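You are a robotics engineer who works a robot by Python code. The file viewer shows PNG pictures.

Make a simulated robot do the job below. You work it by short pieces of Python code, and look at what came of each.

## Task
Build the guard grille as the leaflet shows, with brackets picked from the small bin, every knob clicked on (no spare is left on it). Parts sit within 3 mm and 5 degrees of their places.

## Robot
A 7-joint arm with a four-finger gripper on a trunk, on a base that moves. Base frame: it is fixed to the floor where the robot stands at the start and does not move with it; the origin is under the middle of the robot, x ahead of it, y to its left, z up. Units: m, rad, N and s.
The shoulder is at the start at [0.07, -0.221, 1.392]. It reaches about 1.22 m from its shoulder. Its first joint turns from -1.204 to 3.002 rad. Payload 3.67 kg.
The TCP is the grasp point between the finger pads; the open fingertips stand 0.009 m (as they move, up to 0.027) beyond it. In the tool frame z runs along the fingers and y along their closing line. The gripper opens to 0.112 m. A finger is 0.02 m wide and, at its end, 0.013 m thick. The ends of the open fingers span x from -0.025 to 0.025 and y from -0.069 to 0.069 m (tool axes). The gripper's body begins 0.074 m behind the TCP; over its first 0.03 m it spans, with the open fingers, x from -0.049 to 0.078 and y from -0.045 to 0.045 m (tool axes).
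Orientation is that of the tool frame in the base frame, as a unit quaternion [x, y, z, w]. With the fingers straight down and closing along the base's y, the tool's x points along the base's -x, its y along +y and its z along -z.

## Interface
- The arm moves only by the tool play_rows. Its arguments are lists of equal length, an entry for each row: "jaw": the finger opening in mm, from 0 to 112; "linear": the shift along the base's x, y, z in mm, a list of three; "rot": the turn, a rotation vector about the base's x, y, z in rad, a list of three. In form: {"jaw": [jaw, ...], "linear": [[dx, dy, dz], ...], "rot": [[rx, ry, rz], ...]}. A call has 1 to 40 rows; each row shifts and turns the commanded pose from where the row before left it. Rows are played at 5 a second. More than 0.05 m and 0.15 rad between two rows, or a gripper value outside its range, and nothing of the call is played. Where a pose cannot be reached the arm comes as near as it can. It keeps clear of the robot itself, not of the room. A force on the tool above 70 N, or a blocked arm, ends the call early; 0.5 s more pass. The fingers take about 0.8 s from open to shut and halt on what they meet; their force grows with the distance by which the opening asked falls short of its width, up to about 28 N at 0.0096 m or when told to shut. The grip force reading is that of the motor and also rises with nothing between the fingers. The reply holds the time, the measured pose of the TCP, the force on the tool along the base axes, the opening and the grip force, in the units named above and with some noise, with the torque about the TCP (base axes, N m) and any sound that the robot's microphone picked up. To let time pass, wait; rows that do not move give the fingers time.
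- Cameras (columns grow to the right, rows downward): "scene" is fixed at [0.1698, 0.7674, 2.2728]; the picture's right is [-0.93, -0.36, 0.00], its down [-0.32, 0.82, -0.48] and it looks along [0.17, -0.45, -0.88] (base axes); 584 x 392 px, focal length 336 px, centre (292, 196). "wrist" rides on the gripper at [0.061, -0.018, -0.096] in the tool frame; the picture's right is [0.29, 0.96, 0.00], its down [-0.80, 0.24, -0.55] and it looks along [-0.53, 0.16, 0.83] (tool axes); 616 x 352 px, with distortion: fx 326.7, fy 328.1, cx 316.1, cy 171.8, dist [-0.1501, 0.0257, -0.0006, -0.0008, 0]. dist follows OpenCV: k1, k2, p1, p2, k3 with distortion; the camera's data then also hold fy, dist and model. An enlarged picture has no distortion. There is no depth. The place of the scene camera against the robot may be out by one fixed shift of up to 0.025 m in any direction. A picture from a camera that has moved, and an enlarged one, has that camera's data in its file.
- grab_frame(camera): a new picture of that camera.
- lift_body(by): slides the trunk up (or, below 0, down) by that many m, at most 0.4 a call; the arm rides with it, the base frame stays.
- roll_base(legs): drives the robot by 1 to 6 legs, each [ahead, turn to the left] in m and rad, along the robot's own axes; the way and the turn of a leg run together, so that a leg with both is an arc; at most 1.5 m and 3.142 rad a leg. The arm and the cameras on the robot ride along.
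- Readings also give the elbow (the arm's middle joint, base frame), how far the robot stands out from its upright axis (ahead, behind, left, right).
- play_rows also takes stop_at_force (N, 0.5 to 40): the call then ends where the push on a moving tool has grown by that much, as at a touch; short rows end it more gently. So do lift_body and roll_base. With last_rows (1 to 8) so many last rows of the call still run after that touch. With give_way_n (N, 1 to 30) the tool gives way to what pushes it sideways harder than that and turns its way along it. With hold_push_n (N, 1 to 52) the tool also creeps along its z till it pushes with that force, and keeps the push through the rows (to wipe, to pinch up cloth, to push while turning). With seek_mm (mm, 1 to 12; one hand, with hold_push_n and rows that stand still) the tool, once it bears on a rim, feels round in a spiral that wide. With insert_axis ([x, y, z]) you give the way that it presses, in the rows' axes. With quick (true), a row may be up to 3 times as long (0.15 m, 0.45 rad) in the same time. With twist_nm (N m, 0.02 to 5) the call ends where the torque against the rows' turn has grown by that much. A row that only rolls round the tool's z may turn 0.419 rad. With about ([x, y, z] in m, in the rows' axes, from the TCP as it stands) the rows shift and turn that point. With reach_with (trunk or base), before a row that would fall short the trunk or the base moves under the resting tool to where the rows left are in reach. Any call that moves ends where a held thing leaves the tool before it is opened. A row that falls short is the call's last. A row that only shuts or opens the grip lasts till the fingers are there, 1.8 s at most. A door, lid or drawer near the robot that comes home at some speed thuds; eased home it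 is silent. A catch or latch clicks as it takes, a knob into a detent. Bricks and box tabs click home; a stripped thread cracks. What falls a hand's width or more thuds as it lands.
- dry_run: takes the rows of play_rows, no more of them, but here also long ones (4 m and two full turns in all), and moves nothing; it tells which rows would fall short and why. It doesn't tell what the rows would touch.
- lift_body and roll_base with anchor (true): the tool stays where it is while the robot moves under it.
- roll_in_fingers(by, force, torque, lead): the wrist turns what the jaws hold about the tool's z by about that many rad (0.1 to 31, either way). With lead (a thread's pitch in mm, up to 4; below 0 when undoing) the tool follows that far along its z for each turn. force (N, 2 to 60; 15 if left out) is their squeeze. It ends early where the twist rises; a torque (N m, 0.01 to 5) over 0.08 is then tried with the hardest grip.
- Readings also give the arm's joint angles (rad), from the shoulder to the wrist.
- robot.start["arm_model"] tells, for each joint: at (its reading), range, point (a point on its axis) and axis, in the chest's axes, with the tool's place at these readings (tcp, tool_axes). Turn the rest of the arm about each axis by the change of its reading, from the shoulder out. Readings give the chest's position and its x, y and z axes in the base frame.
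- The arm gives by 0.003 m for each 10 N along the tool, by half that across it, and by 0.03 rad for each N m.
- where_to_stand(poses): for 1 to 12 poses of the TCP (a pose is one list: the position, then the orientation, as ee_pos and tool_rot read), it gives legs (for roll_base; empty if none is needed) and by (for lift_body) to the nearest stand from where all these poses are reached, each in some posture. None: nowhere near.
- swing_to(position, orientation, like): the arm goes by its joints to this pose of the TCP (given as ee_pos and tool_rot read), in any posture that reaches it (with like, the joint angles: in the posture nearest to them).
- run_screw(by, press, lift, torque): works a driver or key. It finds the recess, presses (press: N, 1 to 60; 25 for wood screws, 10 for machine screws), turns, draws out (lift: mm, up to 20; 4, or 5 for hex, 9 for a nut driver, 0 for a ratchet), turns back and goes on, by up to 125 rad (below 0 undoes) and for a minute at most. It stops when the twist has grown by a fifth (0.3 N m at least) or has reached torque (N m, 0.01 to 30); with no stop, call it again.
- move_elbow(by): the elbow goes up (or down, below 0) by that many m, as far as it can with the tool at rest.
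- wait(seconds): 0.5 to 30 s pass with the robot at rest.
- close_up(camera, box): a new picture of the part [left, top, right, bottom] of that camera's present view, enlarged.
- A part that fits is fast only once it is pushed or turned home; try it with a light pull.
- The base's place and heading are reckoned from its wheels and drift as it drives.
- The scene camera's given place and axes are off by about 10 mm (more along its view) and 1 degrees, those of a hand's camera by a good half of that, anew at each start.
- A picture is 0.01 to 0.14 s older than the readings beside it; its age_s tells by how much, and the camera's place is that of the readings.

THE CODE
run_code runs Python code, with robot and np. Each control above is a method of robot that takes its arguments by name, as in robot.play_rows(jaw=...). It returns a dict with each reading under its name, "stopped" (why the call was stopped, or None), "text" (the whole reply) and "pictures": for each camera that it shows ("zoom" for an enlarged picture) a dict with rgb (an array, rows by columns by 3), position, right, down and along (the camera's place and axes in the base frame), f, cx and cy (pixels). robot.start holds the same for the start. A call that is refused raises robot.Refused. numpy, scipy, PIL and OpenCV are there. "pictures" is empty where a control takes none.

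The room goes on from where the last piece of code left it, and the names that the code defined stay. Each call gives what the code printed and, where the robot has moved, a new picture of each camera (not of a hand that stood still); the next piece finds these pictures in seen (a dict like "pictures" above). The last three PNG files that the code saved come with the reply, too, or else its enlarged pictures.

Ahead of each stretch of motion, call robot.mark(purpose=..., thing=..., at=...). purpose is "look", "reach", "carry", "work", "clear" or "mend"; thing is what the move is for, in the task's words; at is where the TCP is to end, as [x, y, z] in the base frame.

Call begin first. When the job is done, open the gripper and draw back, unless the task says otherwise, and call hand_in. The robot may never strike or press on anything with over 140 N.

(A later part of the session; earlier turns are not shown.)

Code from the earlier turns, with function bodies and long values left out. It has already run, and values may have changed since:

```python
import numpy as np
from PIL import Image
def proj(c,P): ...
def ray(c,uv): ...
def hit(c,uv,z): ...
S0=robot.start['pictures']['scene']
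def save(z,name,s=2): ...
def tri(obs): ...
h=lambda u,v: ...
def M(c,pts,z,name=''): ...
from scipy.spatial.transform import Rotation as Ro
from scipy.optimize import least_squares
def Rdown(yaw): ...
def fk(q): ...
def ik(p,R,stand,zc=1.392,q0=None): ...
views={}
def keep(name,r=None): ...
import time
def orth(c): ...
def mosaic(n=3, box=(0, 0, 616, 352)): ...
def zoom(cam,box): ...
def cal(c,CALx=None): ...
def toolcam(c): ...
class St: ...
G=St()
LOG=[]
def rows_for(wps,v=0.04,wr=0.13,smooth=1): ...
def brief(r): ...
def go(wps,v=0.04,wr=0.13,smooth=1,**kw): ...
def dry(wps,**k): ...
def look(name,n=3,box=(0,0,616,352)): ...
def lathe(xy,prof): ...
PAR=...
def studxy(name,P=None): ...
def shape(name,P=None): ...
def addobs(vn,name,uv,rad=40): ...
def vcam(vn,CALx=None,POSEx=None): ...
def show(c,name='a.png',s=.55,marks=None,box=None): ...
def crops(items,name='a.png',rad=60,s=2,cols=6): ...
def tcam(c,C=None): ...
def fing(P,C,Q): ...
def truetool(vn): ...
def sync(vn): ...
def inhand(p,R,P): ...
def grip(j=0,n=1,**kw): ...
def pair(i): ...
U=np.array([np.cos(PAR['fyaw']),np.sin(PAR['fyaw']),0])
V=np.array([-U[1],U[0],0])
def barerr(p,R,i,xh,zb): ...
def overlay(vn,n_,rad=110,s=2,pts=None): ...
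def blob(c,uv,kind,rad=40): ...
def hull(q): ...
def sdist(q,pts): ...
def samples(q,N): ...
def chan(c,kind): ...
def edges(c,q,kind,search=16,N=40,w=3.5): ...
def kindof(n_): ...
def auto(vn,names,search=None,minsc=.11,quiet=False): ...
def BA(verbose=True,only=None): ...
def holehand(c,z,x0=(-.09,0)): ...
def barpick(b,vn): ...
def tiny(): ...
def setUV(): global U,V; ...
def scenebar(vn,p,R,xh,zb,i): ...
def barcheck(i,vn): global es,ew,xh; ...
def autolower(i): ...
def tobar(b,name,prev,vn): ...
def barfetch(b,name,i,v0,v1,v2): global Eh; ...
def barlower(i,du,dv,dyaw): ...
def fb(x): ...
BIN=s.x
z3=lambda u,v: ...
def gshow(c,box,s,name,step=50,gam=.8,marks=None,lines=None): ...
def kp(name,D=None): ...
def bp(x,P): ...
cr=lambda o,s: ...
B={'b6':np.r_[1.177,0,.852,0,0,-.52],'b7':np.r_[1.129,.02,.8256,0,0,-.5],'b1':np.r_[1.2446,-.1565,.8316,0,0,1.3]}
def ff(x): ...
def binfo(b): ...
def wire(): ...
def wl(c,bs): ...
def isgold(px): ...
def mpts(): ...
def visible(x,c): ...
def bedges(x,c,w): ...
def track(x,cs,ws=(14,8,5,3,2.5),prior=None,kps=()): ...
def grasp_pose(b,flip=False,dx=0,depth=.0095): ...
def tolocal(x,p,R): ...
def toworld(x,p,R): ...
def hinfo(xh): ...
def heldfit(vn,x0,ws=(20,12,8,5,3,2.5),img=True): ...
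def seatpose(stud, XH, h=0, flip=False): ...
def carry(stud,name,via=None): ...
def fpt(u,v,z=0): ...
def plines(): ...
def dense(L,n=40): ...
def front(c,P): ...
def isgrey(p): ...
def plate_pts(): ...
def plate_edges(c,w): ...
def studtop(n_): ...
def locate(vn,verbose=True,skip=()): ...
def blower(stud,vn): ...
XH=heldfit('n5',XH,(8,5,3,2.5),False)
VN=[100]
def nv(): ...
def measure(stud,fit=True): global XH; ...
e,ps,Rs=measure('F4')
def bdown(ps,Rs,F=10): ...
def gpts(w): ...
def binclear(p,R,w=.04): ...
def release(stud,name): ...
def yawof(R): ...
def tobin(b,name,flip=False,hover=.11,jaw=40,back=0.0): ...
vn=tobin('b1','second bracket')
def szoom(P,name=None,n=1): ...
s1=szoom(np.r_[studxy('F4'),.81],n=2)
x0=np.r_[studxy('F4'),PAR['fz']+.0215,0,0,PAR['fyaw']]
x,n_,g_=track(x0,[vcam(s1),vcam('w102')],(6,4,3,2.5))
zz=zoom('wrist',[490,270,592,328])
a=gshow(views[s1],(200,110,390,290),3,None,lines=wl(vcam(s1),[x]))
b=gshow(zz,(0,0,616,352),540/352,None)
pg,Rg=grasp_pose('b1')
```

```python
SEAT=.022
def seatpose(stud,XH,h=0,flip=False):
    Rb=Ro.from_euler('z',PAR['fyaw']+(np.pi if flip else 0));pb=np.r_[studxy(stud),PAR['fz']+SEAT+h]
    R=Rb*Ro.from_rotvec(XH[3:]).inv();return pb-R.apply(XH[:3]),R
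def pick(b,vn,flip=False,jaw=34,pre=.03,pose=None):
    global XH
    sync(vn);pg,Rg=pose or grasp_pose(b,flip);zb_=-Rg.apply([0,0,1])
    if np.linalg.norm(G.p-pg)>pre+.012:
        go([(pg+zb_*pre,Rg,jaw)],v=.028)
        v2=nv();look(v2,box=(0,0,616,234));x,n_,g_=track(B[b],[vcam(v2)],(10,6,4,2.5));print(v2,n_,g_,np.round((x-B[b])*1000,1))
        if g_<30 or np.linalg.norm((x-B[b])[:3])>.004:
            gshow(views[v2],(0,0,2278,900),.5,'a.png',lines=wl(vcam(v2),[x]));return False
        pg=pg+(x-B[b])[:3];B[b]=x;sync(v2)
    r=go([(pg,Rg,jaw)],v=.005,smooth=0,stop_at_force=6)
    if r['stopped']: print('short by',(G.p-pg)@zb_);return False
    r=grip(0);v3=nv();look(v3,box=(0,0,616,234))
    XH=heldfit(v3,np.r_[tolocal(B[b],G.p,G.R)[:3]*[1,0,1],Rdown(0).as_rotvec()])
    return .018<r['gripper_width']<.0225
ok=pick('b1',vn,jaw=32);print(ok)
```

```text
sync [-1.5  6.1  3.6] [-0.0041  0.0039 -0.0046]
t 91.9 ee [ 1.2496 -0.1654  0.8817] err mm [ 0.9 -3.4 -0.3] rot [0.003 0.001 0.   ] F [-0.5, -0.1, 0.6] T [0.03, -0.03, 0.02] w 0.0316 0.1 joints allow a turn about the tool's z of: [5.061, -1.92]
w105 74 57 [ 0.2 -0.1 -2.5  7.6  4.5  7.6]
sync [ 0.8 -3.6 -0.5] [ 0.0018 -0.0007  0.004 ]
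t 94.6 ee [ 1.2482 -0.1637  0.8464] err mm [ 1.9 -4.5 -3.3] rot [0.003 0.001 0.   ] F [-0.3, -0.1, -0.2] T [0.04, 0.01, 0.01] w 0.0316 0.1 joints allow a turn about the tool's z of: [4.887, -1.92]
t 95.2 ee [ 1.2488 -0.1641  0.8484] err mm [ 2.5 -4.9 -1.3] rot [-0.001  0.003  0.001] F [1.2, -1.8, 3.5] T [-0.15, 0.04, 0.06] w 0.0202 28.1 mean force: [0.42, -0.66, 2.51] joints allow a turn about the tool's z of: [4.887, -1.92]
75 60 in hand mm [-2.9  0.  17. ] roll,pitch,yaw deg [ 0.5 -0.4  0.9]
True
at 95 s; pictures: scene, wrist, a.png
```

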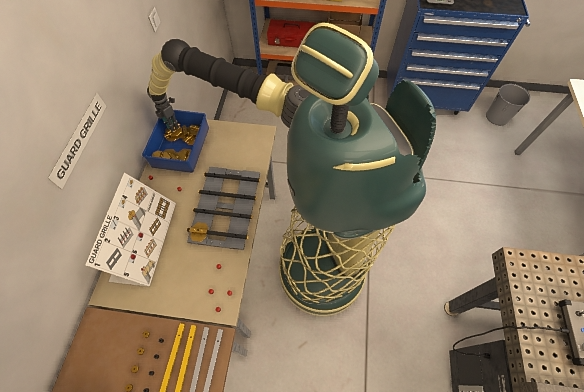

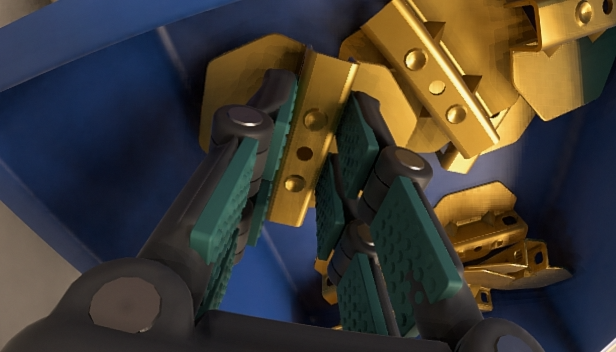

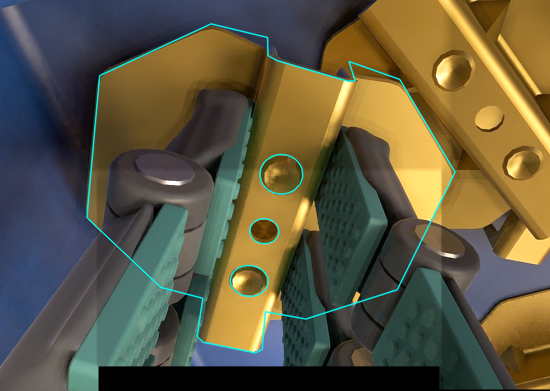

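```python
def carry(stud,name,via=None):
    ph,Rh=seatpose(stud,XH,.026)
    robot.mark(purpose='carry',thing=name+' onto its stud',at=(ph-[0,0,.026]).tolist())
    zt_=-G.R.apply([0,0,1]);p1=G.p+zt_*.006+[0,0,.022]
    cen=np.array([BIN[0],BIN[1],0]);p1+=(cen-p1)*[.04,.04,0];p2=p1.copy();p2[2]=.955;p2+=(cen-p2)*[.2,.2,0]
    yaw=yawof(G.R)
    if yaw-PAR['fyaw']<-np.pi: yaw+=2*np.pi
    d=(ph-p2)*[1,1,0];d/=np.linalg.norm(d)
    s=((cen@U-.19)-p2@U)/(d@U);p3=p2+d*min(s,np.linalg.norm((ph-p2)[:2])-.03);p3[2]=.955
    fr=np.linalg.norm((p3-p2)[:2])/np.linalg.norm((ph-p2)[:2])
    wp=(via or [(p1,None,0,.012)])+[(p2,Rdown(yaw+.1*(PAR['fyaw']-yaw)),0,.03),(p3,Rdown(yaw+(.1+.9*fr)*(PAR['fyaw']-yaw))),(ph+[0,0,.028],Rh),(ph+[0,0,.004],None,None,.012),(ph,None,None,.004)]
    return go(wp)
G.p=G.p+np.array([1.2,-2.5,-1])/1000
r=carry('F3','second bracket')
for i in range(2):
    w=robot.wait(seconds=.5);G.last=w;brief(w)
e,ps,Rs=measure('F3');tiny()
```

```text
t 101.0 ee [0.8453 0.2339 0.8601] err mm [-0.7 -0.  -0.4] rot [0.    0.005 0.   ] F [0.3, 0.3, -1.8] T [0.02, 0.01, 0.01] w 0.0202 27.9 joints allow a turn about the tool's z of: [4.363, -4.887]
t 101.5 ee [0.8463 0.2343 0.8597] err mm [ 0.3  0.4 -0.8] rot [0.    0.005 0.   ] F [-0.1, -0.2, -0.6] T [0.02, -0.01, 0.02] w 0.0202 27.7 mean force: [0.27, -0.1, -1.46]
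t 102.0 ee [0.8467 0.2342 0.86  ] err mm [ 0.7  0.3 -0.5] rot [0.    0.005 0.   ] F [0.7, 0.3, -0.9] T [0.01, -0.01, -0.03] w 0.0202 27.6 mean force: [-0.11, -0.34, -1.05]
78 66 in hand mm [-2.9 -0.  16.9] roll,pitch,yaw deg [ 0.3 -0.2  0. ]
locate [ 0.2 -0.5 -0.2 -0.2  0.1 -1.7] edge pts 88 88 ['F2', 'F4']
off seat U,V,z mm [ 0.6 -0.6 25.8] rot [-0.004  0.007 -0.014]
at 102 s; pictures: scene, wrist
```

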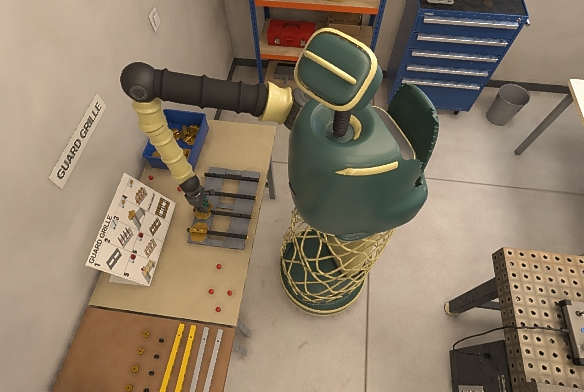

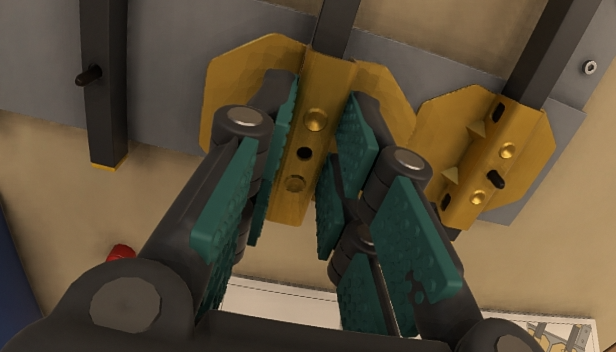

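```python
def setdown(stud,e,ps,Rs):
    for k in range(3):
        if np.hypot(e[0],e[1])<.0011: break
        z=max(G.p[2]-.003,ps[2]+.021)
        tg=G.p+(ps-G.p)*.85
        go([([tg[0],tg[1],z],Rs)],v=.0025,smooth=1);e,ps,Rs=measure(stud)
    tg=G.p+(ps-G.p)*.7
    r=go([([tg[0],tg[1],G.p[2]-.003],Rs,0,.003),([tg[0],tg[1],ps[2]-.0035],None)],v=.004,smooth=0,stop_at_force=10)
    e=np.array(r['ee_pos'])-ps;print('off seat mm',round(e@U*1000,1),round(e@V*1000,1),round(e[2]*1000,1));return e[2]<.004
ok=setdown('F3',e,ps,Rs);print(ok)
s1=szoom([1.17,-.088,.82],'sb3',3);show(views['sb3'],'b.png',1.5,box=(100,40,480,370))
```

```text
STOPPED stopped in row 9: the force on the tool changed by as much as was asked; the commanded pose now lies on the row's line, as far along as the tool got
t 104.7 ee [0.8454 0.235  0.8364] err mm [0. 0. 0.] rot [0. 0. 0.] F [-1.3, -0.4, -1.5] T [-0.02, 0.04, 0.02] w 0.0202 28.1 joints allow a turn about the tool's z of: [4.363, -4.887] stopped in row 9: the force on the tool changed by as much as was asked; the commanded pose now lies on the row's line, as far along as the tool got
off seat mm -0.3 1.2 2.0
True
at 105 s; pictures: scene, wrist, b.png
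```

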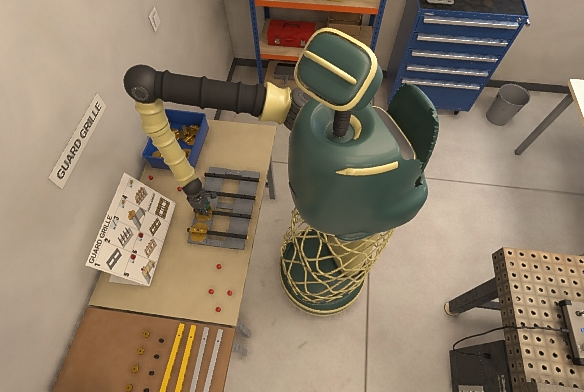

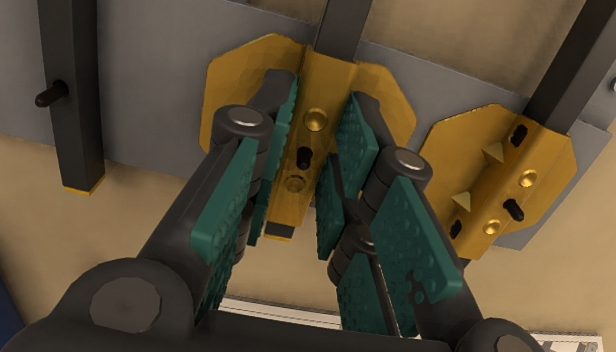

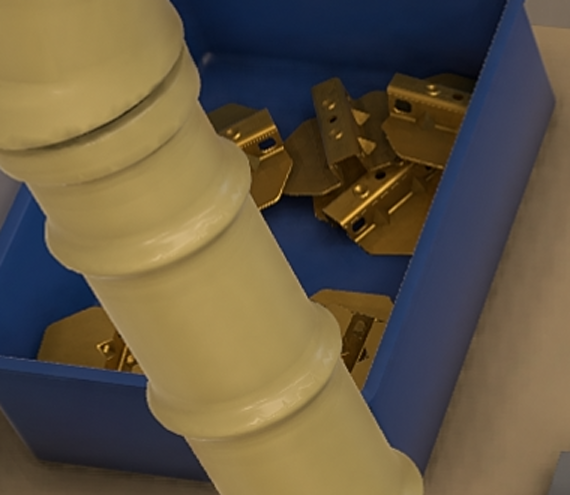

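```python
a=gshow(views['n1'],(0,0,800,1000),.8,None,gam=.7);b=gshow(views['w105'],(1200,0,2200,1000),.8,None,gam=.9)
H_=min(a.shape[0],b.shape[0]);Image.fromarray(np.hstack([a[:H_],b[:H_]])).save('a.png');print(a.shape,b.shape)
```

```text
(800, 640, 3) (695, 800, 3)
at 105 s; pictures: a.png
```

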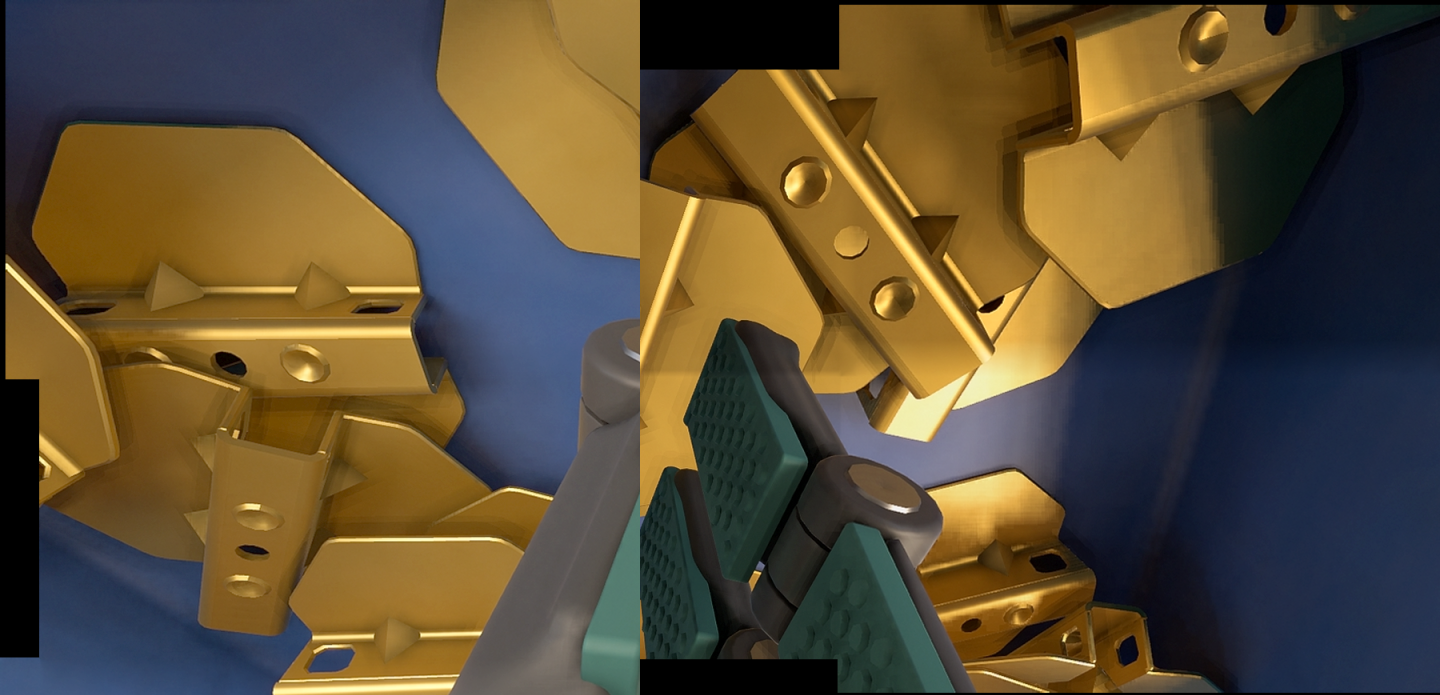

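```python
def kfit(b,kps,x0):
    cs={v:vcam(v) for v in {k[0] for k in kps}}
    f=lambda x:np.concatenate([(proj(cs[v],bp(x,kp(k)))-uv)*(1 if cs[v]['cam']=='scene' else .4) for v,k,uv in kps])
    s=least_squares(f,np.array(x0,float),loss='soft_l1',x_scale=[.001]*3+[.02]*3);B[b]=s.x;print('kp res',round(np.abs(s.fun).mean(),2),round(np.abs(s.fun).max(),1),end=' ');binfo(b)
def K_(v,T,d): return [(v,k,T(*uv)) for k,uv in d.items()]
a1=cr((0,0),.8);a2=cr((1200-800,0),.8);a3=cr((0,0),.5);a4=cr((100,40),1.5)
kfit('b5',K_('n1',a1,{'h':(229,364),'d+':(305,363),'o-+':(66,123),'o++':(283,128),'i-+':(33,238),'i++':(412,240)})+K_('zb2',z3,{'h':(688,313),'d+':(650,345),'o++':(668,472)}),[1.15,-.15,.805,0,0,1.2])
kfit('b3',K_('n1',a1,{'h':(253,551),'d+':(259,516),'d-':(247,586),'c++':(218,441),'c+-':(325,456),'c-+':(200,625),'c--':(283,633),'i++':(165,364),'i+-':(408,424)})+K_('w105',a2,{'h':(851,241),'d+':(893,297),'d-':(806,181),'c++':(992,355),'c+-':(918,396),'c--':(694,118)})+K_('zb2',z3,{'h':(594,204),'d+':(600,232),'d-':(585,172)}),[1.19,-.18,.82,0,0,2.3])
kfit('b4',K_('w105',a2,{'h':(1278,17),'d-':(1203,38),'i--':(1022,215),'o--':(1110,307),'o+-':(1268,250),'i+-':(1345,95),'c--':(1080,138),'c-+':(1072,35)})+K_('zb2',z3,{'h':(845,157),'d-':(793,141),'o--':(722,277),'i--':(695,215),'c--':(703,140),'c-+':(722,112)}),[1.13,-.2,.83,0,0,3.2])
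kfit('b2',K_('zb2',z3,{'o++':(355,415),'o-+':(487,362),'i++':(270,385),'c+-':(222,287),'c++':(237,322)})+K_('sb3',a4,{'o-+':(280,196),'i-+':(290,150),'c--':(268,110),'c-+':(278,125),'d-':(232,133)})+[('m0','o++',(453,265)),('m0','o-+',(425,140))],[1.25,-.14,.805,0,0,1.0])
for b in ('b2','b3','b4','b5','b7'):
    print(b,Ro.from_euler('z',-BIN[2]).apply(B[b][:3]-[BIN[0],BIN[1],0]),[(round(yawof(grasp_pose(b,f)[1]),2),binclear(*grasp_pose(b,f),.034)) for f in (False,True)])
gshow(views['sb3'],(200,60,440,240),3.2,'a.png',lines=wl(vcam('sb3'),['b2','b3','b4','b5']));
```

```text
kp res 2.2 31.8 b5 [ 1.1468 -0.156   0.8063] x [0.299  0.9542 0.0053] z [ 0.0013 -0.006   1.    ] tilt 0.4
kp res 0.71 1.8 b3 [ 1.1886 -0.1776  0.8177] x [-0.6467  0.7349  0.2043] z [ 0.2734 -0.0268  0.9615] tilt 15.9
kp res 1.21 4.9 b4 [ 1.1195 -0.2163  0.8231] x [-0.9596 -0.1909 -0.2068] z [-0.1302 -0.3501  0.9276] tilt 21.9
kp res 1.23 8.2 b2 [ 1.2526 -0.1375  0.8133] x [0.6217 0.7829 0.022 ] z [ 0.0923 -0.1012  0.9906] tilt 7.9
b2 [ 0.0708 -0.0653  0.8133] [(np.float64(0.9), np.float64(-11.0)), (np.float64(-2.24), np.float64(-11.0))]
b3 [ 0.     -0.0916  0.8177] [(np.float64(2.29), np.float64(-3.9)), (np.float64(-0.85), np.float64(10.8))]
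b4 [-0.0754 -0.1155  0.8231] [(np.float64(-2.95), np.float64(-34.0)), (np.float64(0.2), np.float64(-55.7))]
b5 [-0.0365 -0.062   0.8063] [(np.float64(1.27), np.float64(9.6)), (np.float64(-1.87), np.float64(16.8))]
b7 [-0.0176  0.1139  0.8271] [(np.float64(-0.52), np.float64(-27.9)), (np.float64(2.63), np.float64(-27.9))]
at 105 s; pictures: a.png
```

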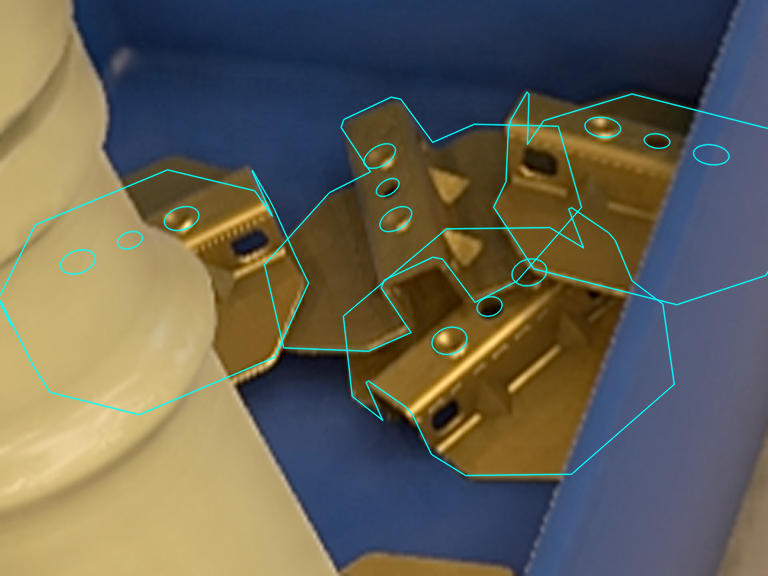

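```python
def gpts(w):
    P=[];zs=np.r_[.0265,np.arange(.02,-.076,-.006)]
    ys=np.interp(-zs,[-.0265,-.005,.012,.0225,.033,.06,.074],[w/2+.012,w/2+.014,w/2+.019,w/2+.0235,w/2+.023,(w/2+.0128)*.33+.0276*.67+.013,.044])
    for z,y in zip(zs,ys):
        for sx in (1,-1):
            for sy in (1,-1): P.append((sx*(.025 if z>-.01 else .0265),sy*y,z))
    for z in (-.074,-.084,-.094,-.104,-.13):
        for x in np.linspace(-.049,.078,10):
            for y in np.linspace(-.045,.045,8):
                if abs(y)>.044 or x<-.048 or x>.077 or z==-.074: P.append((x,y,z))
    for x in (.05,.09):
        for y in (-.04,.005):
            for z in (-.09,-.13): P.append((x,y,z))
    return np.array(P)
_gp={}
def binclear(p,R,w=.034,sweep=(0,.012,.025,.05)):
    if w not in _gp: _gp[w]=gpts(w)
    P=np.concatenate([_gp[w]-[0,0,t] for t in sweep])
    Q=Ro.from_euler('z',-BIN[2]).apply(R.apply(P)+p-[BIN[0],BIN[1],0])
    dx=np.minimum(BIN[3]-np.abs(Q[:,0]),BIN[4]-np.abs(Q[:,1]));dz=Q[:,2]-BIN[5]
    return float(np.where(dz>0,np.hypot(np.maximum(dx,0),dz),dx).min()*1000)
def cloud():
    P=[]
    for x in np.arange(-.04,.0401,.004):
        ym=np.interp(abs(x),[0,.0207,.0396,.0401],[.0478,.0478,.0237,.0237])
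        for y in np.linspace(.0105,ym,9): P+=[(x,y,-.02),(x,-y,-.02)]
        for y,z in [(0,0),(.008,0),(-.008,0),(.0103,-.004),(-.0103,-.004),(.0103,-.012),(-.0103,-.012)]: P.append((x,y,z))
    return np.array(P)
CL=cloud()
def otherclear(p,R,w,others):
    if not others: return 99.
    Q=R.inv().apply(np.concatenate([bp(B[o],CL) for o in others])-p)
    ym=np.interp(-Q[:,2],[-.0265,-.005,.012,.0225],[w/2+.012,w/2+.014,w/2+.019,w/2+.0235])
    d=np.stack([np.abs(Q[:,0])-.025,np.abs(Q[:,1])-ym,Q[:,2]-.0265],1)
    return float(np.where(d.max(1)>0,np.linalg.norm(np.maximum(d,0),axis=1),d.max(1)).min()*1000)
def gpose(b,flip,dx,roll,pitch,depth=.0095):
    Rb=Ro.from_rotvec(B[b][3:]);R=Rb*Ro.from_euler('xy',[roll,pitch])*Rdown(np.pi if flip else 0)
    tip=B[b][:3]+Rb.apply([dx,0,0]);return tip-R.apply([0,0,.0265-depth]),R
def plan(b,others,w=.034,flips=(False,True),need=3,needo=2):
    out=[]
    for flip in flips:
        best=None
        for dx in np.arange(-.02,.0201,.005):
            for roll in np.radians(np.arange(-26,27,2)):
                for pitch in np.radians(np.arange(-15,16,3)):
                    cst=(roll/.1)**2+(pitch/.15)**2+(dx/.014)**2
                    if best and cst>best[0]: continue
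                    p,R=gpose(b,flip,dx,roll,pitch)
                    if -R.apply([0,0,1])[2]<.9: continue
                    cb=binclear(p,R,w);co=otherclear(p,R,w,others)
                    cst+=max(0,need-cb)**2*2+max(0,needo-co)**2
                    if best is None or cst<best[0]: best=(cst,flip,dx,roll,pitch,cb,co,yawof(R))
        print(b,'cost %.1f flip %s dx %.3f roll %.0f pitch %.0f bin %.1f other %.1f yaw %.2f'%(best[0],best[1],best[2],np.degrees(best[3]),np.degrees(best[4]),best[5],best[6],best[7]));out.append(best[1:5])
    return out
t0=time.time()
PLAN={}
PLAN['b2']=plan('b2',['b3','b4','b5'],flips=(False,))
PLAN['b4']=plan('b4',['b3','b5'],.03)
PLAN['b3']=plan('b3',['b4','b5'],.032,flips=(True,))
PLAN['b7']=plan('b7',[],.032,flips=(False,));print(time.time()-t0)
```

```text
b2 cost 0.6 flip False dx -0.010 roll 0 pitch -3 bin 3.9 other 12.9 yaw 0.89
b4 cost 12.3 flip False dx 0.000 roll 20 pitch -3 bin 3.1 other 4.8 yaw -2.93
b4 cost 12.3 flip True dx 0.000 roll 20 pitch -3 bin 3.1 other 4.8 yaw 0.21
b3 cost 1.1 flip True dx -0.005 roll 4 pitch -6 bin 3.0 other 1.9 yaw -0.87
b7 cost 5.1 flip False dx 0.020 roll 6 pitch 12 bin 3.8 other 99.0 yaw -0.60
3.64492130279541
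at 105 s; pictures: none, as the robot has not moved
```

```python
def sync(vn,k=1.):
    p,R=truetool(vn);e=p-G.p;rv=(R*G.R.inv()).as_rotvec();G.p=G.p+k*e;G.R=Ro.from_rotvec(k*rv)*G.R
def release(stud,name):
    robot.mark(purpose='clear',thing=name,at=(G.p+[0,0,.06]).tolist())
    grip(36);vn=nv();c=look(vn,box=(0,0,616,234));locate(vn,False,skip=[stud]);sync(vn,.5)
    x0=np.r_[studxy(stud),PAR['fz']+SEAT,0,0,PAR['fyaw']];x,n_,g_=track(x0,[vcam(vn)],(12,8,5,3,2.5));e=x[:3]-x0[:3]
    print('placed',stud,n_,g_,np.round([e@U*1000,e@V*1000,e[2]*1000],1),'deg',np.round(np.degrees((Ro.from_rotvec(x[3:])*Ro.from_rotvec(x0[3:]).inv()).as_rotvec()),1))
    return abs(e[2])<.0025 and g_>25
def tobin(b,name,gp,hover=.10,jaw=36,back=0.0,also=()):
    pg,Rg=gpose(b,*gp);zb_=-Rg.apply([0,0,1])
    robot.mark(purpose='reach',thing=name,at=pg.tolist())
    ph=pg+zb_*hover+Rg.apply([back,0,0]);ph[2]=max(ph[2],.93)
    p1=G.p+[0,0,.05];d=(ph-p1)*[1,1,0];L=np.linalg.norm(d);d/=L
    s=min(max(((np.array([BIN[0],BIN[1],0])@U-.17)-p1@U)/(d@U),.05),L-.04);p2=p1+d*s;p2[2]=.95
    Rm=Ro.from_rotvec((Rg*G.R.inv()).as_rotvec()*s/L)*G.R
    p3=ph-d*.012;p3[2]=max(ph[2]+.008,.94)
    go([(p1,None,jaw,.025),(p2,Rm),(p3,Rg),(ph,None,None,.012)]);vn=nv();c=look(vn);cc=vcam(vn)
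    for o in (b,)+tuple(also):
        x,n_,g_=track(B[o],[cc]);print(vn,o,n_,g_,np.round((x-B[o])*1000,1))
        if g_>25: B[o]=x
        binfo(o)
    gshow(c,(0,0,2278,1100),.45,'a.png',lines=wl(cc,(b,)+tuple(also)));return vn
def pick(b,vn,gp,jaw=34,pre=.028,F=6):
    global XH
    sync(vn,.5);pg,Rg=gpose(b,*gp);zb_=-Rg.apply([0,0,1]);print('bin clearance',round(binclear(pg,Rg,jaw/1000),1))
    if np.linalg.norm(G.p-pg)>pre+.012:
        go([(pg+zb_*(pre+.008),Rg,jaw),(pg+zb_*pre,None,None,.008)],v=.028)
        v2=nv();look(v2,box=(0,0,616,234));x,n_,g_=track(B[b],[vcam(v2)],(10,6,4,2.5));print(v2,n_,g_,np.round((x-B[b])*1000,1))
        if g_<25 or np.linalg.norm((x-B[b])[:3])>.005:
            gshow(views[v2],(0,0,2278,900),.5,'a.png',lines=wl(vcam(v2),[x]));return False
        pg=pg+(x-B[b])[:3];B[b]=x;sync(v2,.6)
    r=go([(pg,Rg,jaw)],v=.005,smooth=0,stop_at_force=F)
    if r['stopped']:
        print('short by',(G.p-pg)@zb_)
        if (G.p-pg)@zb_>.003: return False
    r=grip(0);v3=nv();look(v3,box=(0,0,616,234))
    x0=tolocal(B[b],*truetool(v3));e=(Rdown(0).inv()*Ro.from_rotvec(x0[3:])*Ro.from_euler('z',np.pi if gp[0] else 0)).as_rotvec()
    XH=heldfit(v3,np.r_[x0[:3]*[1,0,1],(Rdown(0)*Ro.from_rotvec(e*[.3,1,0])).as_rotvec()])
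    return .018<r['gripper_width']<.0235
if release('F3','second bracket'):
    gp=(False,-.012,np.radians(1),np.radians(-3));vn=tobin('b2','third bracket',gp)
```

```text
t 105.5 ee [0.8459 0.2331 0.8359] err mm [ 0.5 -1.9 -0.5] rot [0. 0. 0.] F [-0.1, 0.0, 0.0] T [-0.01, -0.01, 0.04] w 0.0356 0.0 mean force: [-0.21, -0.29, -0.27] joints allow a turn about the tool's z of: [4.363, -4.887]
placed F3 63 54 [-0.6 -0.   0.4] deg [ 0.2 -0.6 -0.6]
t 110.0 ee [ 1.2537 -0.1693  0.9282] err mm [-0.  -4.6 -1.8] rot [ 0.002 -0.004  0.003] F [-0.8, -0.6, 0.2] T [0.02, -0.07, -0.01] w 0.0356 0.1 joints allow a turn about the tool's z of: [4.712, -2.269]
w109 b2 94 81 [   0.2   -0.5    0.7 -100.9   88.3  -31. ]
b2 [ 1.2527 -0.138   0.814 ] x [ 0.6386  0.7632 -0.0985] z [0.1273 0.0214 0.9916] tilt 7.4
at 110 s; pictures: scene, wrist, a.png
```

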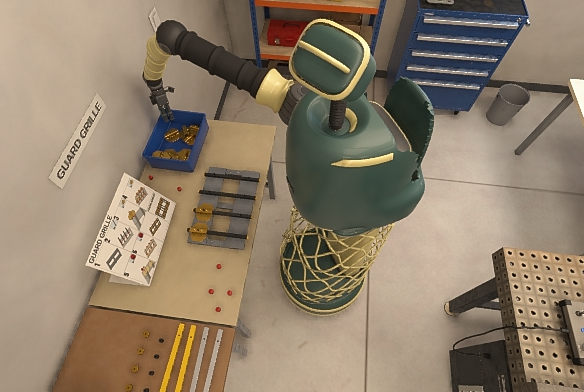

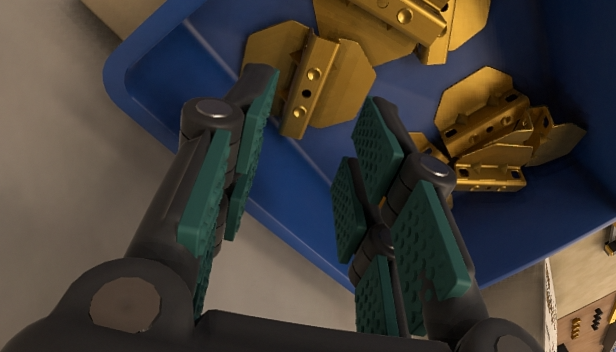

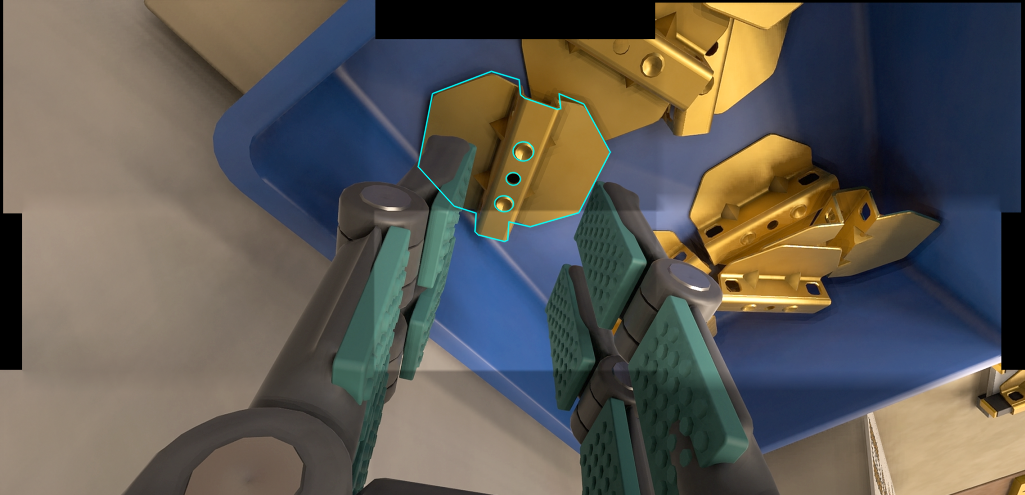

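```python
s1=szoom([1.17,-.088,.82],'sb4',3)
x,n_,g_=track(B['b2'],[vcam(vn),vcam('sb4')],(5,3,2.5));print(n_,g_,(x-B['b2'])*1000);B['b2']=x
gp=plan('b2',['b3','b4','b5'],.034,(False,),need=5)[0]
ok=pick('b2',vn,gp);print(ok)
```

```text
182 131 [-0.0102  0.6428 -1.8058 11.0163  2.8025 -5.8004]
b2 cost 1.3 flip False dx -0.010 roll -2 pitch -6 bin 4.7 other 12.3 yaw 0.86
bin clearance 4.7
t 112.3 ee [ 1.2526 -0.1489  0.8543] err mm [ 4.5 -2.  -3.8] rot [0.    0.002 0.004] F [0.1, -0.7, -0.1] T [0.03, -0.02, 0.02] w 0.0341 0.0 joints allow a turn about the tool's z of: [4.538, -2.443]
w110 69 54 [  1.   -0.7   0.2 -13.3  -7.4  12.3]
t 114.8 ee [ 1.2444 -0.1412  0.8349] err mm [-3.6  5.1  4.6] rot [-0.001 -0.     0.002] F [0.5, 0.1, -0.1] T [0.02, -0.03, 0.01] w 0.0341 0.0 joints allow a turn about the tool's z of: [4.538, -2.443]
t 115.6 ee [ 1.2451 -0.1424  0.8335] err mm [-2.9  3.9  3.2] rot [-0.003  0.001  0.004] F [-0.3, 0.8, 2.4] T [0.03, -0.07, -0.01] w 0.0201 27.5 mean force: [0.37, 0.1, 0.08] joints allow a turn about the tool's z of: [4.538, -2.443]
55 48 in hand mm [-9.2  0.3 22.2] roll,pitch,yaw deg [0.5 5.  0.1]
True
at 116 s; pictures: scene, wrist, a.png
```

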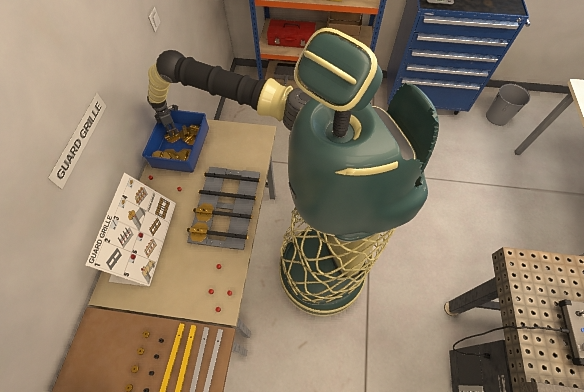

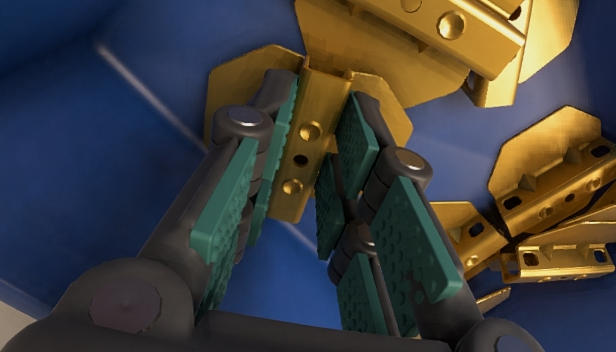

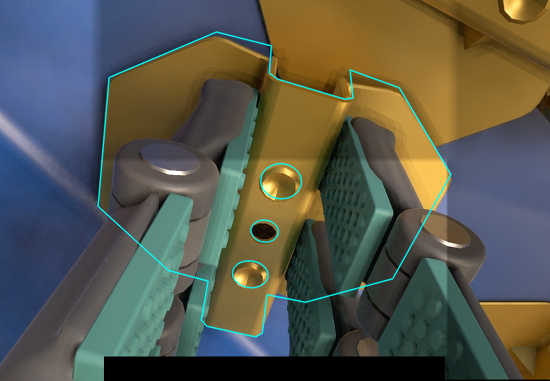

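```python
for l in LOG[-12:]: print(np.round((np.array(l[2])-l[0])*1000,1),l[4],l[5],np.round(l[6][2],4))
ph,Rh=seatpose('F2',XH,0);robot.mark(purpose='carry',thing='third bracket onto its stud',at=ph.tolist())
cen=np.array([BIN[0],BIN[1],0]);p1=G.p+[0,0,.034];p1+=(cen-p1)*[.05,.05,0]
go([(p1,None,0)],v=.012);v_=nv();look(v_,box=(0,0,616,234));XH=heldfit(v_,XH,(10,6,4,2.5),False);tiny()
```

```text
[0.3 2.3 1.1] [1.97, 0.035, 0.031, 1.976, 1.152, 0.033, -0.656] [0.2396, 0.0919, 1.3951] [0.0003 0.0001 1.    ]
[0. 0. 0.] [1.957, 0.023, 0.021, 1.965, 1.154, 0.03, -0.649] [0.2396, 0.0916, 1.3951] [ 0.0002 -0.0001  1.    ]
[ 0.5 -0.5  0.9] [1.958, -0.026, -0.009, 1.96, 1.175, -0.016, -0.635] [0.2405, 0.0908, 1.3945] [ 0.0008 -0.0008  1.    ]
[0. 0. 0.] [1.92, 0.014, 0.023, 1.937, 1.152, 0.033, -0.639] [0.2392, 0.0936, 1.3939] [ 0.     -0.0002  1.    ]
[-1.6  5.7  2.8] [2.051, 0.74, -0.529, 1.239, 0.318, -0.805, -1.602] [0.2526, 0.079, 1.3948] [ 0.01   -0.0104  0.9999]
[ 0.9 -3.4 -0.3] [1.908, 0.803, -0.412, 1.176, 0.349, -0.749, -1.651] [0.2567, 0.0743, 1.3936] [ 0.013  -0.0137  0.9998]
[ 1.9 -4.5 -3.3] [1.785, 0.829, -0.326, 1.082, 0.358, -0.764, -1.653] [0.2479, 0.0839, 1.3947] [ 0.0064 -0.0065  1.    ]
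[-0.7 -0.  -0.4] [1.979, 0.307, 0.03, 2.07, 1.025, 0.178, -0.752] [0.2402, 0.0926, 1.3943] [ 0.0005 -0.0001  1.    ]
[0. 0. 0.] [1.923, 0.365, 0.08, 2.042, 0.976, 0.246, -0.752] [0.2398, 0.0924, 1.3942] [ 0.0002 -0.0002  1.    ]
[-0.  -4.6 -1.8] [2.002, 0.789, -0.499, 1.216, 0.438, -0.789, -1.389] [0.2577, 0.0746, 1.3967] [ 0.0128 -0.0135  0.9998]
[ 4.5 -2.  -3.8] [1.794, 0.74, -0.419, 1.138, 0.478, -0.7, -1.306] [0.2474, 0.085, 1.3952] [ 0.0058 -0.0059  1.    ]
[-3.6  5.1  4.6] [1.754, 0.744, -0.384, 1.133, 0.48, -0.674, -1.304] [0.2461, 0.0873, 1.3952] [ 0.0044 -0.0043  1.    ]
t 117.5 ee [ 1.2423 -0.1394  0.8651] err mm [-1.8  4.   0.8] rot [-0.003  0.001  0.004] F [0.7, 0.2, -0.9] T [-0.01, 0.02, 0.04] w 0.0201 27.6 joints allow a turn about the tool's z of: [4.538, -2.443]
70 67 in hand mm [-9.5 -0.1 21.4] roll,pitch,yaw deg [1.6 6.3 0. ]
at 118 s; pictures: scene, wrist
```

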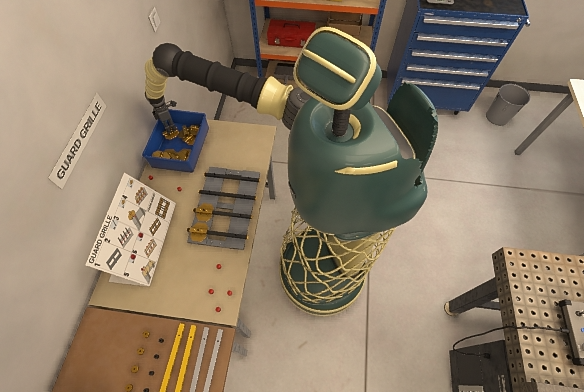

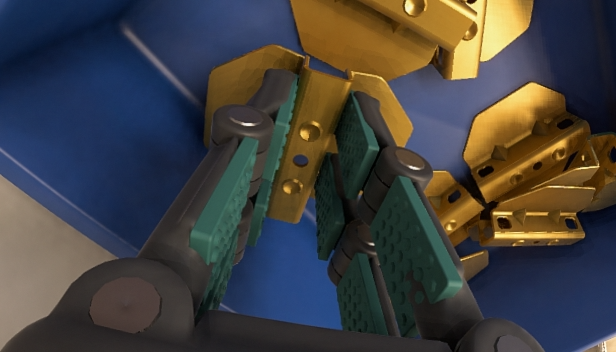

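```python
G.p=G.p+np.array([-1,1.5,0])/1000
r=carry('F2','third bracket',via=[(G.p+[0,0,.02],None,0,.02)])
e,ps,Rs=measure('F2');tiny()
```

```text
t 121.8 ee [0.8586 0.1321 0.8642] err mm [-1.6  2.   0.5] rot [-0.007  0.004  0.002] F [0.6, -0.6, -2.2] T [0.04, 0.01, 0.02] w 0.0201 28.0 joints allow a turn about the tool's z of: [4.538, -4.538]
77 67 in hand mm [-9.6 -0.1 21.6] roll,pitch,yaw deg [1.8 6.1 0.1]
locate [-0.4 -0.6  0.1 -0.1  0.1 -1. ] edge pts 98 98 ['F1', 'F3', 'F4']
off seat U,V,z mm [-2.3  1.  25.9] rot [-0.002  0.001  0.001]
at 122 s; pictures: scene, wrist
```

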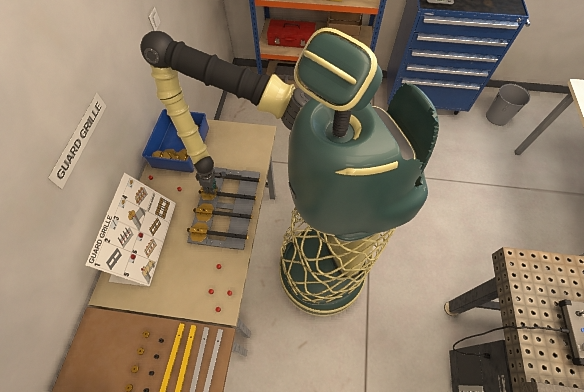

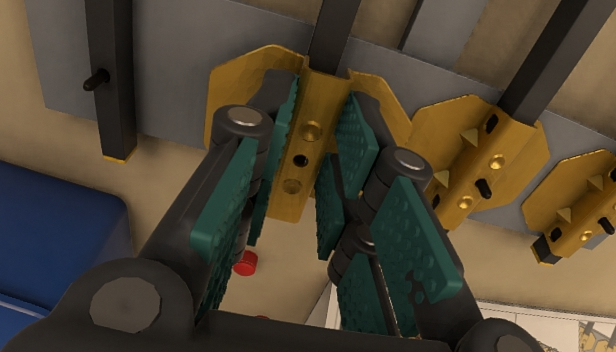

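```python
ok=setdown('F2',e,ps,Rs);print(ok)
a=gshow(views['w109'],(1380,250,2140,750),1.1,None,gam=1.1);b=gshow(views['sb4'],(120,210,390,340),550/130,None)
Image.fromarray(np.vstack([np.pad(a,((0,0),(0,b.shape[1]-a.shape[1]),(0,0))),b])).save('a.png');print(a.shape,b.shape)
```

```text
t 122.7 ee [0.8598 0.1315 0.8603] err mm [ 0.   1.2 -0.6] rot [-0.003  0.     0.002] F [0.5, 0.7, -1.4] T [0.01, -0.02, 0.01] w 0.0201 28.3 joints allow a turn about the tool's z of: [4.538, -4.538]
77 67 in hand mm [-9.6 -0.1 21.6] roll,pitch,yaw deg [1.8 6.1 0.1]
locate [-0.   0.2  0.7  0.  -0.6 -1. ] edge pts 93 93 ['F1', 'F3', 'F4']
off seat U,V,z mm [-0.1  1.4 23.6] rot [-0.001  0.     0.002]
t 123.8 ee [0.8611 0.1304 0.8594] err mm [1.  0.  0.4] rot [ 0.002 -0.007 -0.008] F [-0.2, 0.5, -0.7] T [0.03, 0.04, -0.01] w 0.0201 28.0 joints allow a turn about the tool's z of: [4.538, -4.538]
77 67 in hand mm [-9.6 -0.1 21.6] roll,pitch,yaw deg [1.8 6.1 0.1]
locate [-0.2  0.1 -0.8  0.9  0.7 -1.2] edge pts 90 89 ['F1', 'F3']
off seat U,V,z mm [ 1.1 -0.1 20.8] rot [ 0.002 -0.007 -0.007]
STOPPED stopped in row 5: the force on the tool changed by as much as was asked; the commanded pose now lies on the row's line, as far along as the tool got
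t 125.2 ee [0.8599 0.1298 0.8569] err mm [0. 0. 0.] rot [0. 0. 0.] F [0.5, 0.0, -0.8] T [0.06, 0.01, 0.01] w 0.0201 28.2 joints allow a turn about the tool's z of: [4.538, -4.538] stopped in row 5: the force on the tool changed by as much as was asked; the commanded pose now lies on the row's line, as far along as the tool got
off seat mm -0.3 -0.3 18.9
False
(550, 836, 3) (550, 1142, 3)
at 125 s; pictures: scene, wrist, a.png
```

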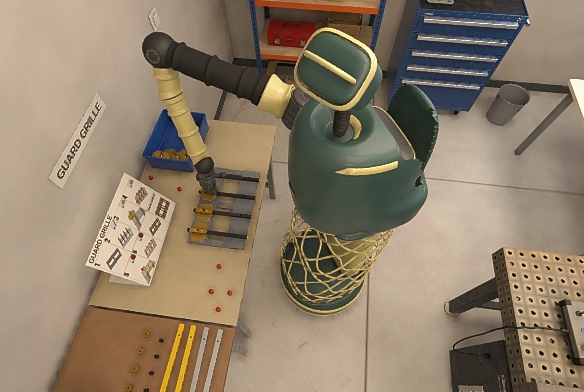

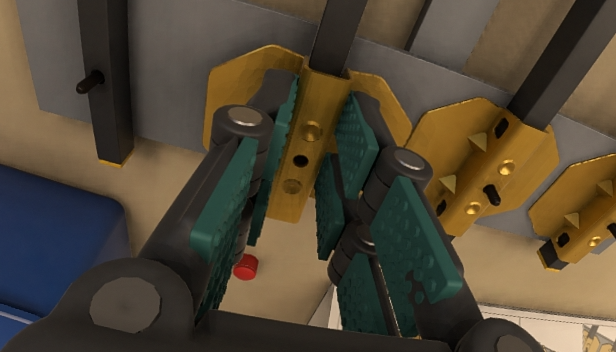

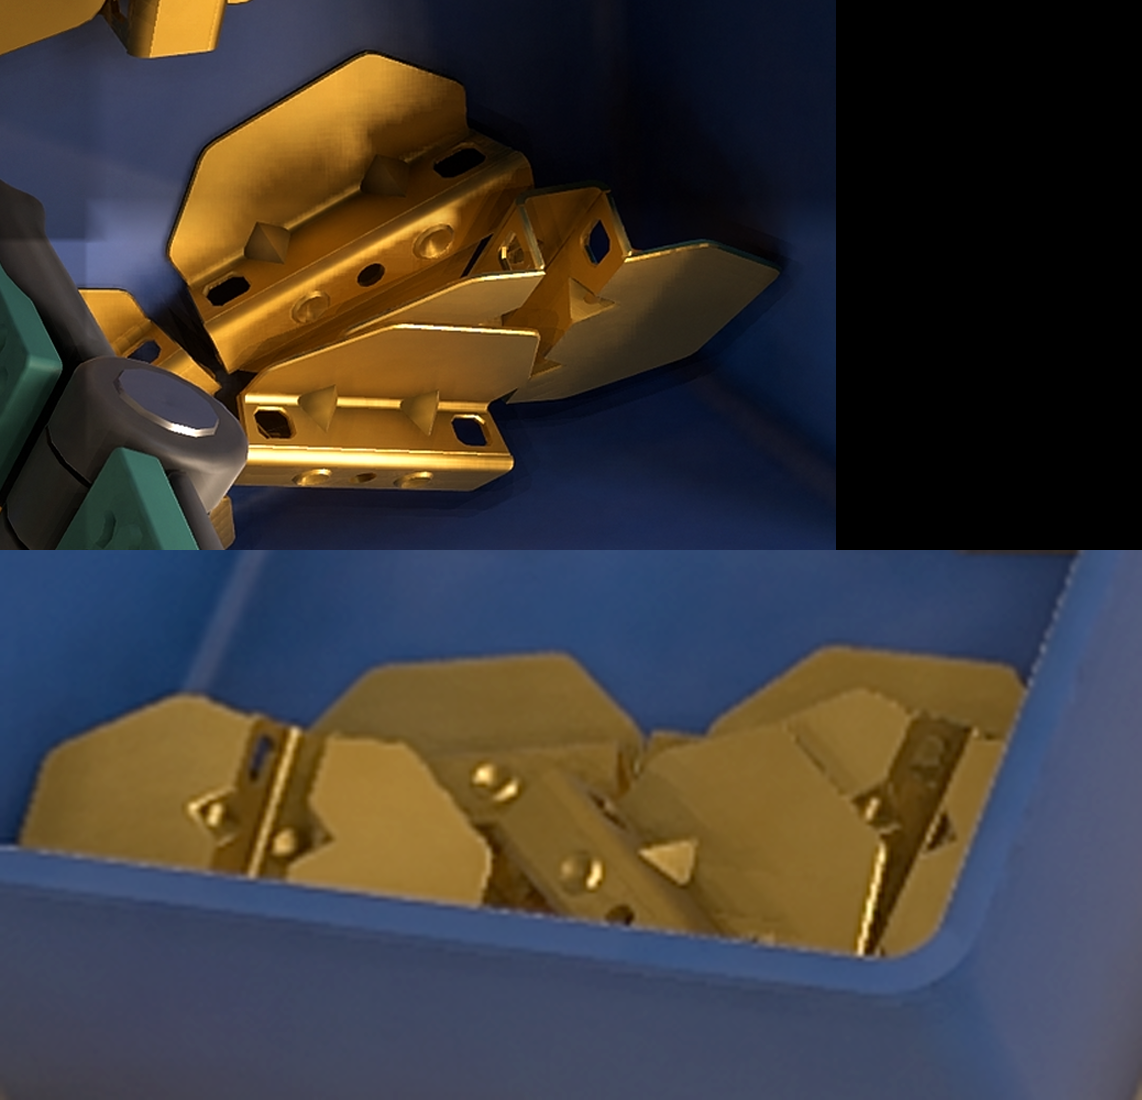

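```python
e,ps,Rs=measure('F2');vn_='w%d'%VN[0];cc=vcam(vn_)
def barlines(i): return [dense(np.array([fpt(-.14,(i-2.5)*.105+dv,PAR['bh']),fpt(.14,(i-2.5)*.105+dv,PAR['bh'])])) for dv in (-.008,.008)]
gshow(views[vn_],(850,60,1500,700),1.3,'a.png',gam=.6,lines=[proj(cc,front(cc,l)) for l in barlines(2)]+wl(tcam(views[vn_]),[XH])+[proj(cc,studtop('F2'))]);
```

```text
76 67 in hand mm [-9.6 -0.1 21.5] roll,pitch,yaw deg [1. 6. 0.]
locate [ 0.1  0.4 -0.   0.7 -0.1 -1.7] edge pts 89 89 ['F1', 'F3']
off seat U,V,z mm [-0.2 -0.2 19.1] rot [-0.012 -0.01   0.002]
at 125 s; pictures: a.png
```

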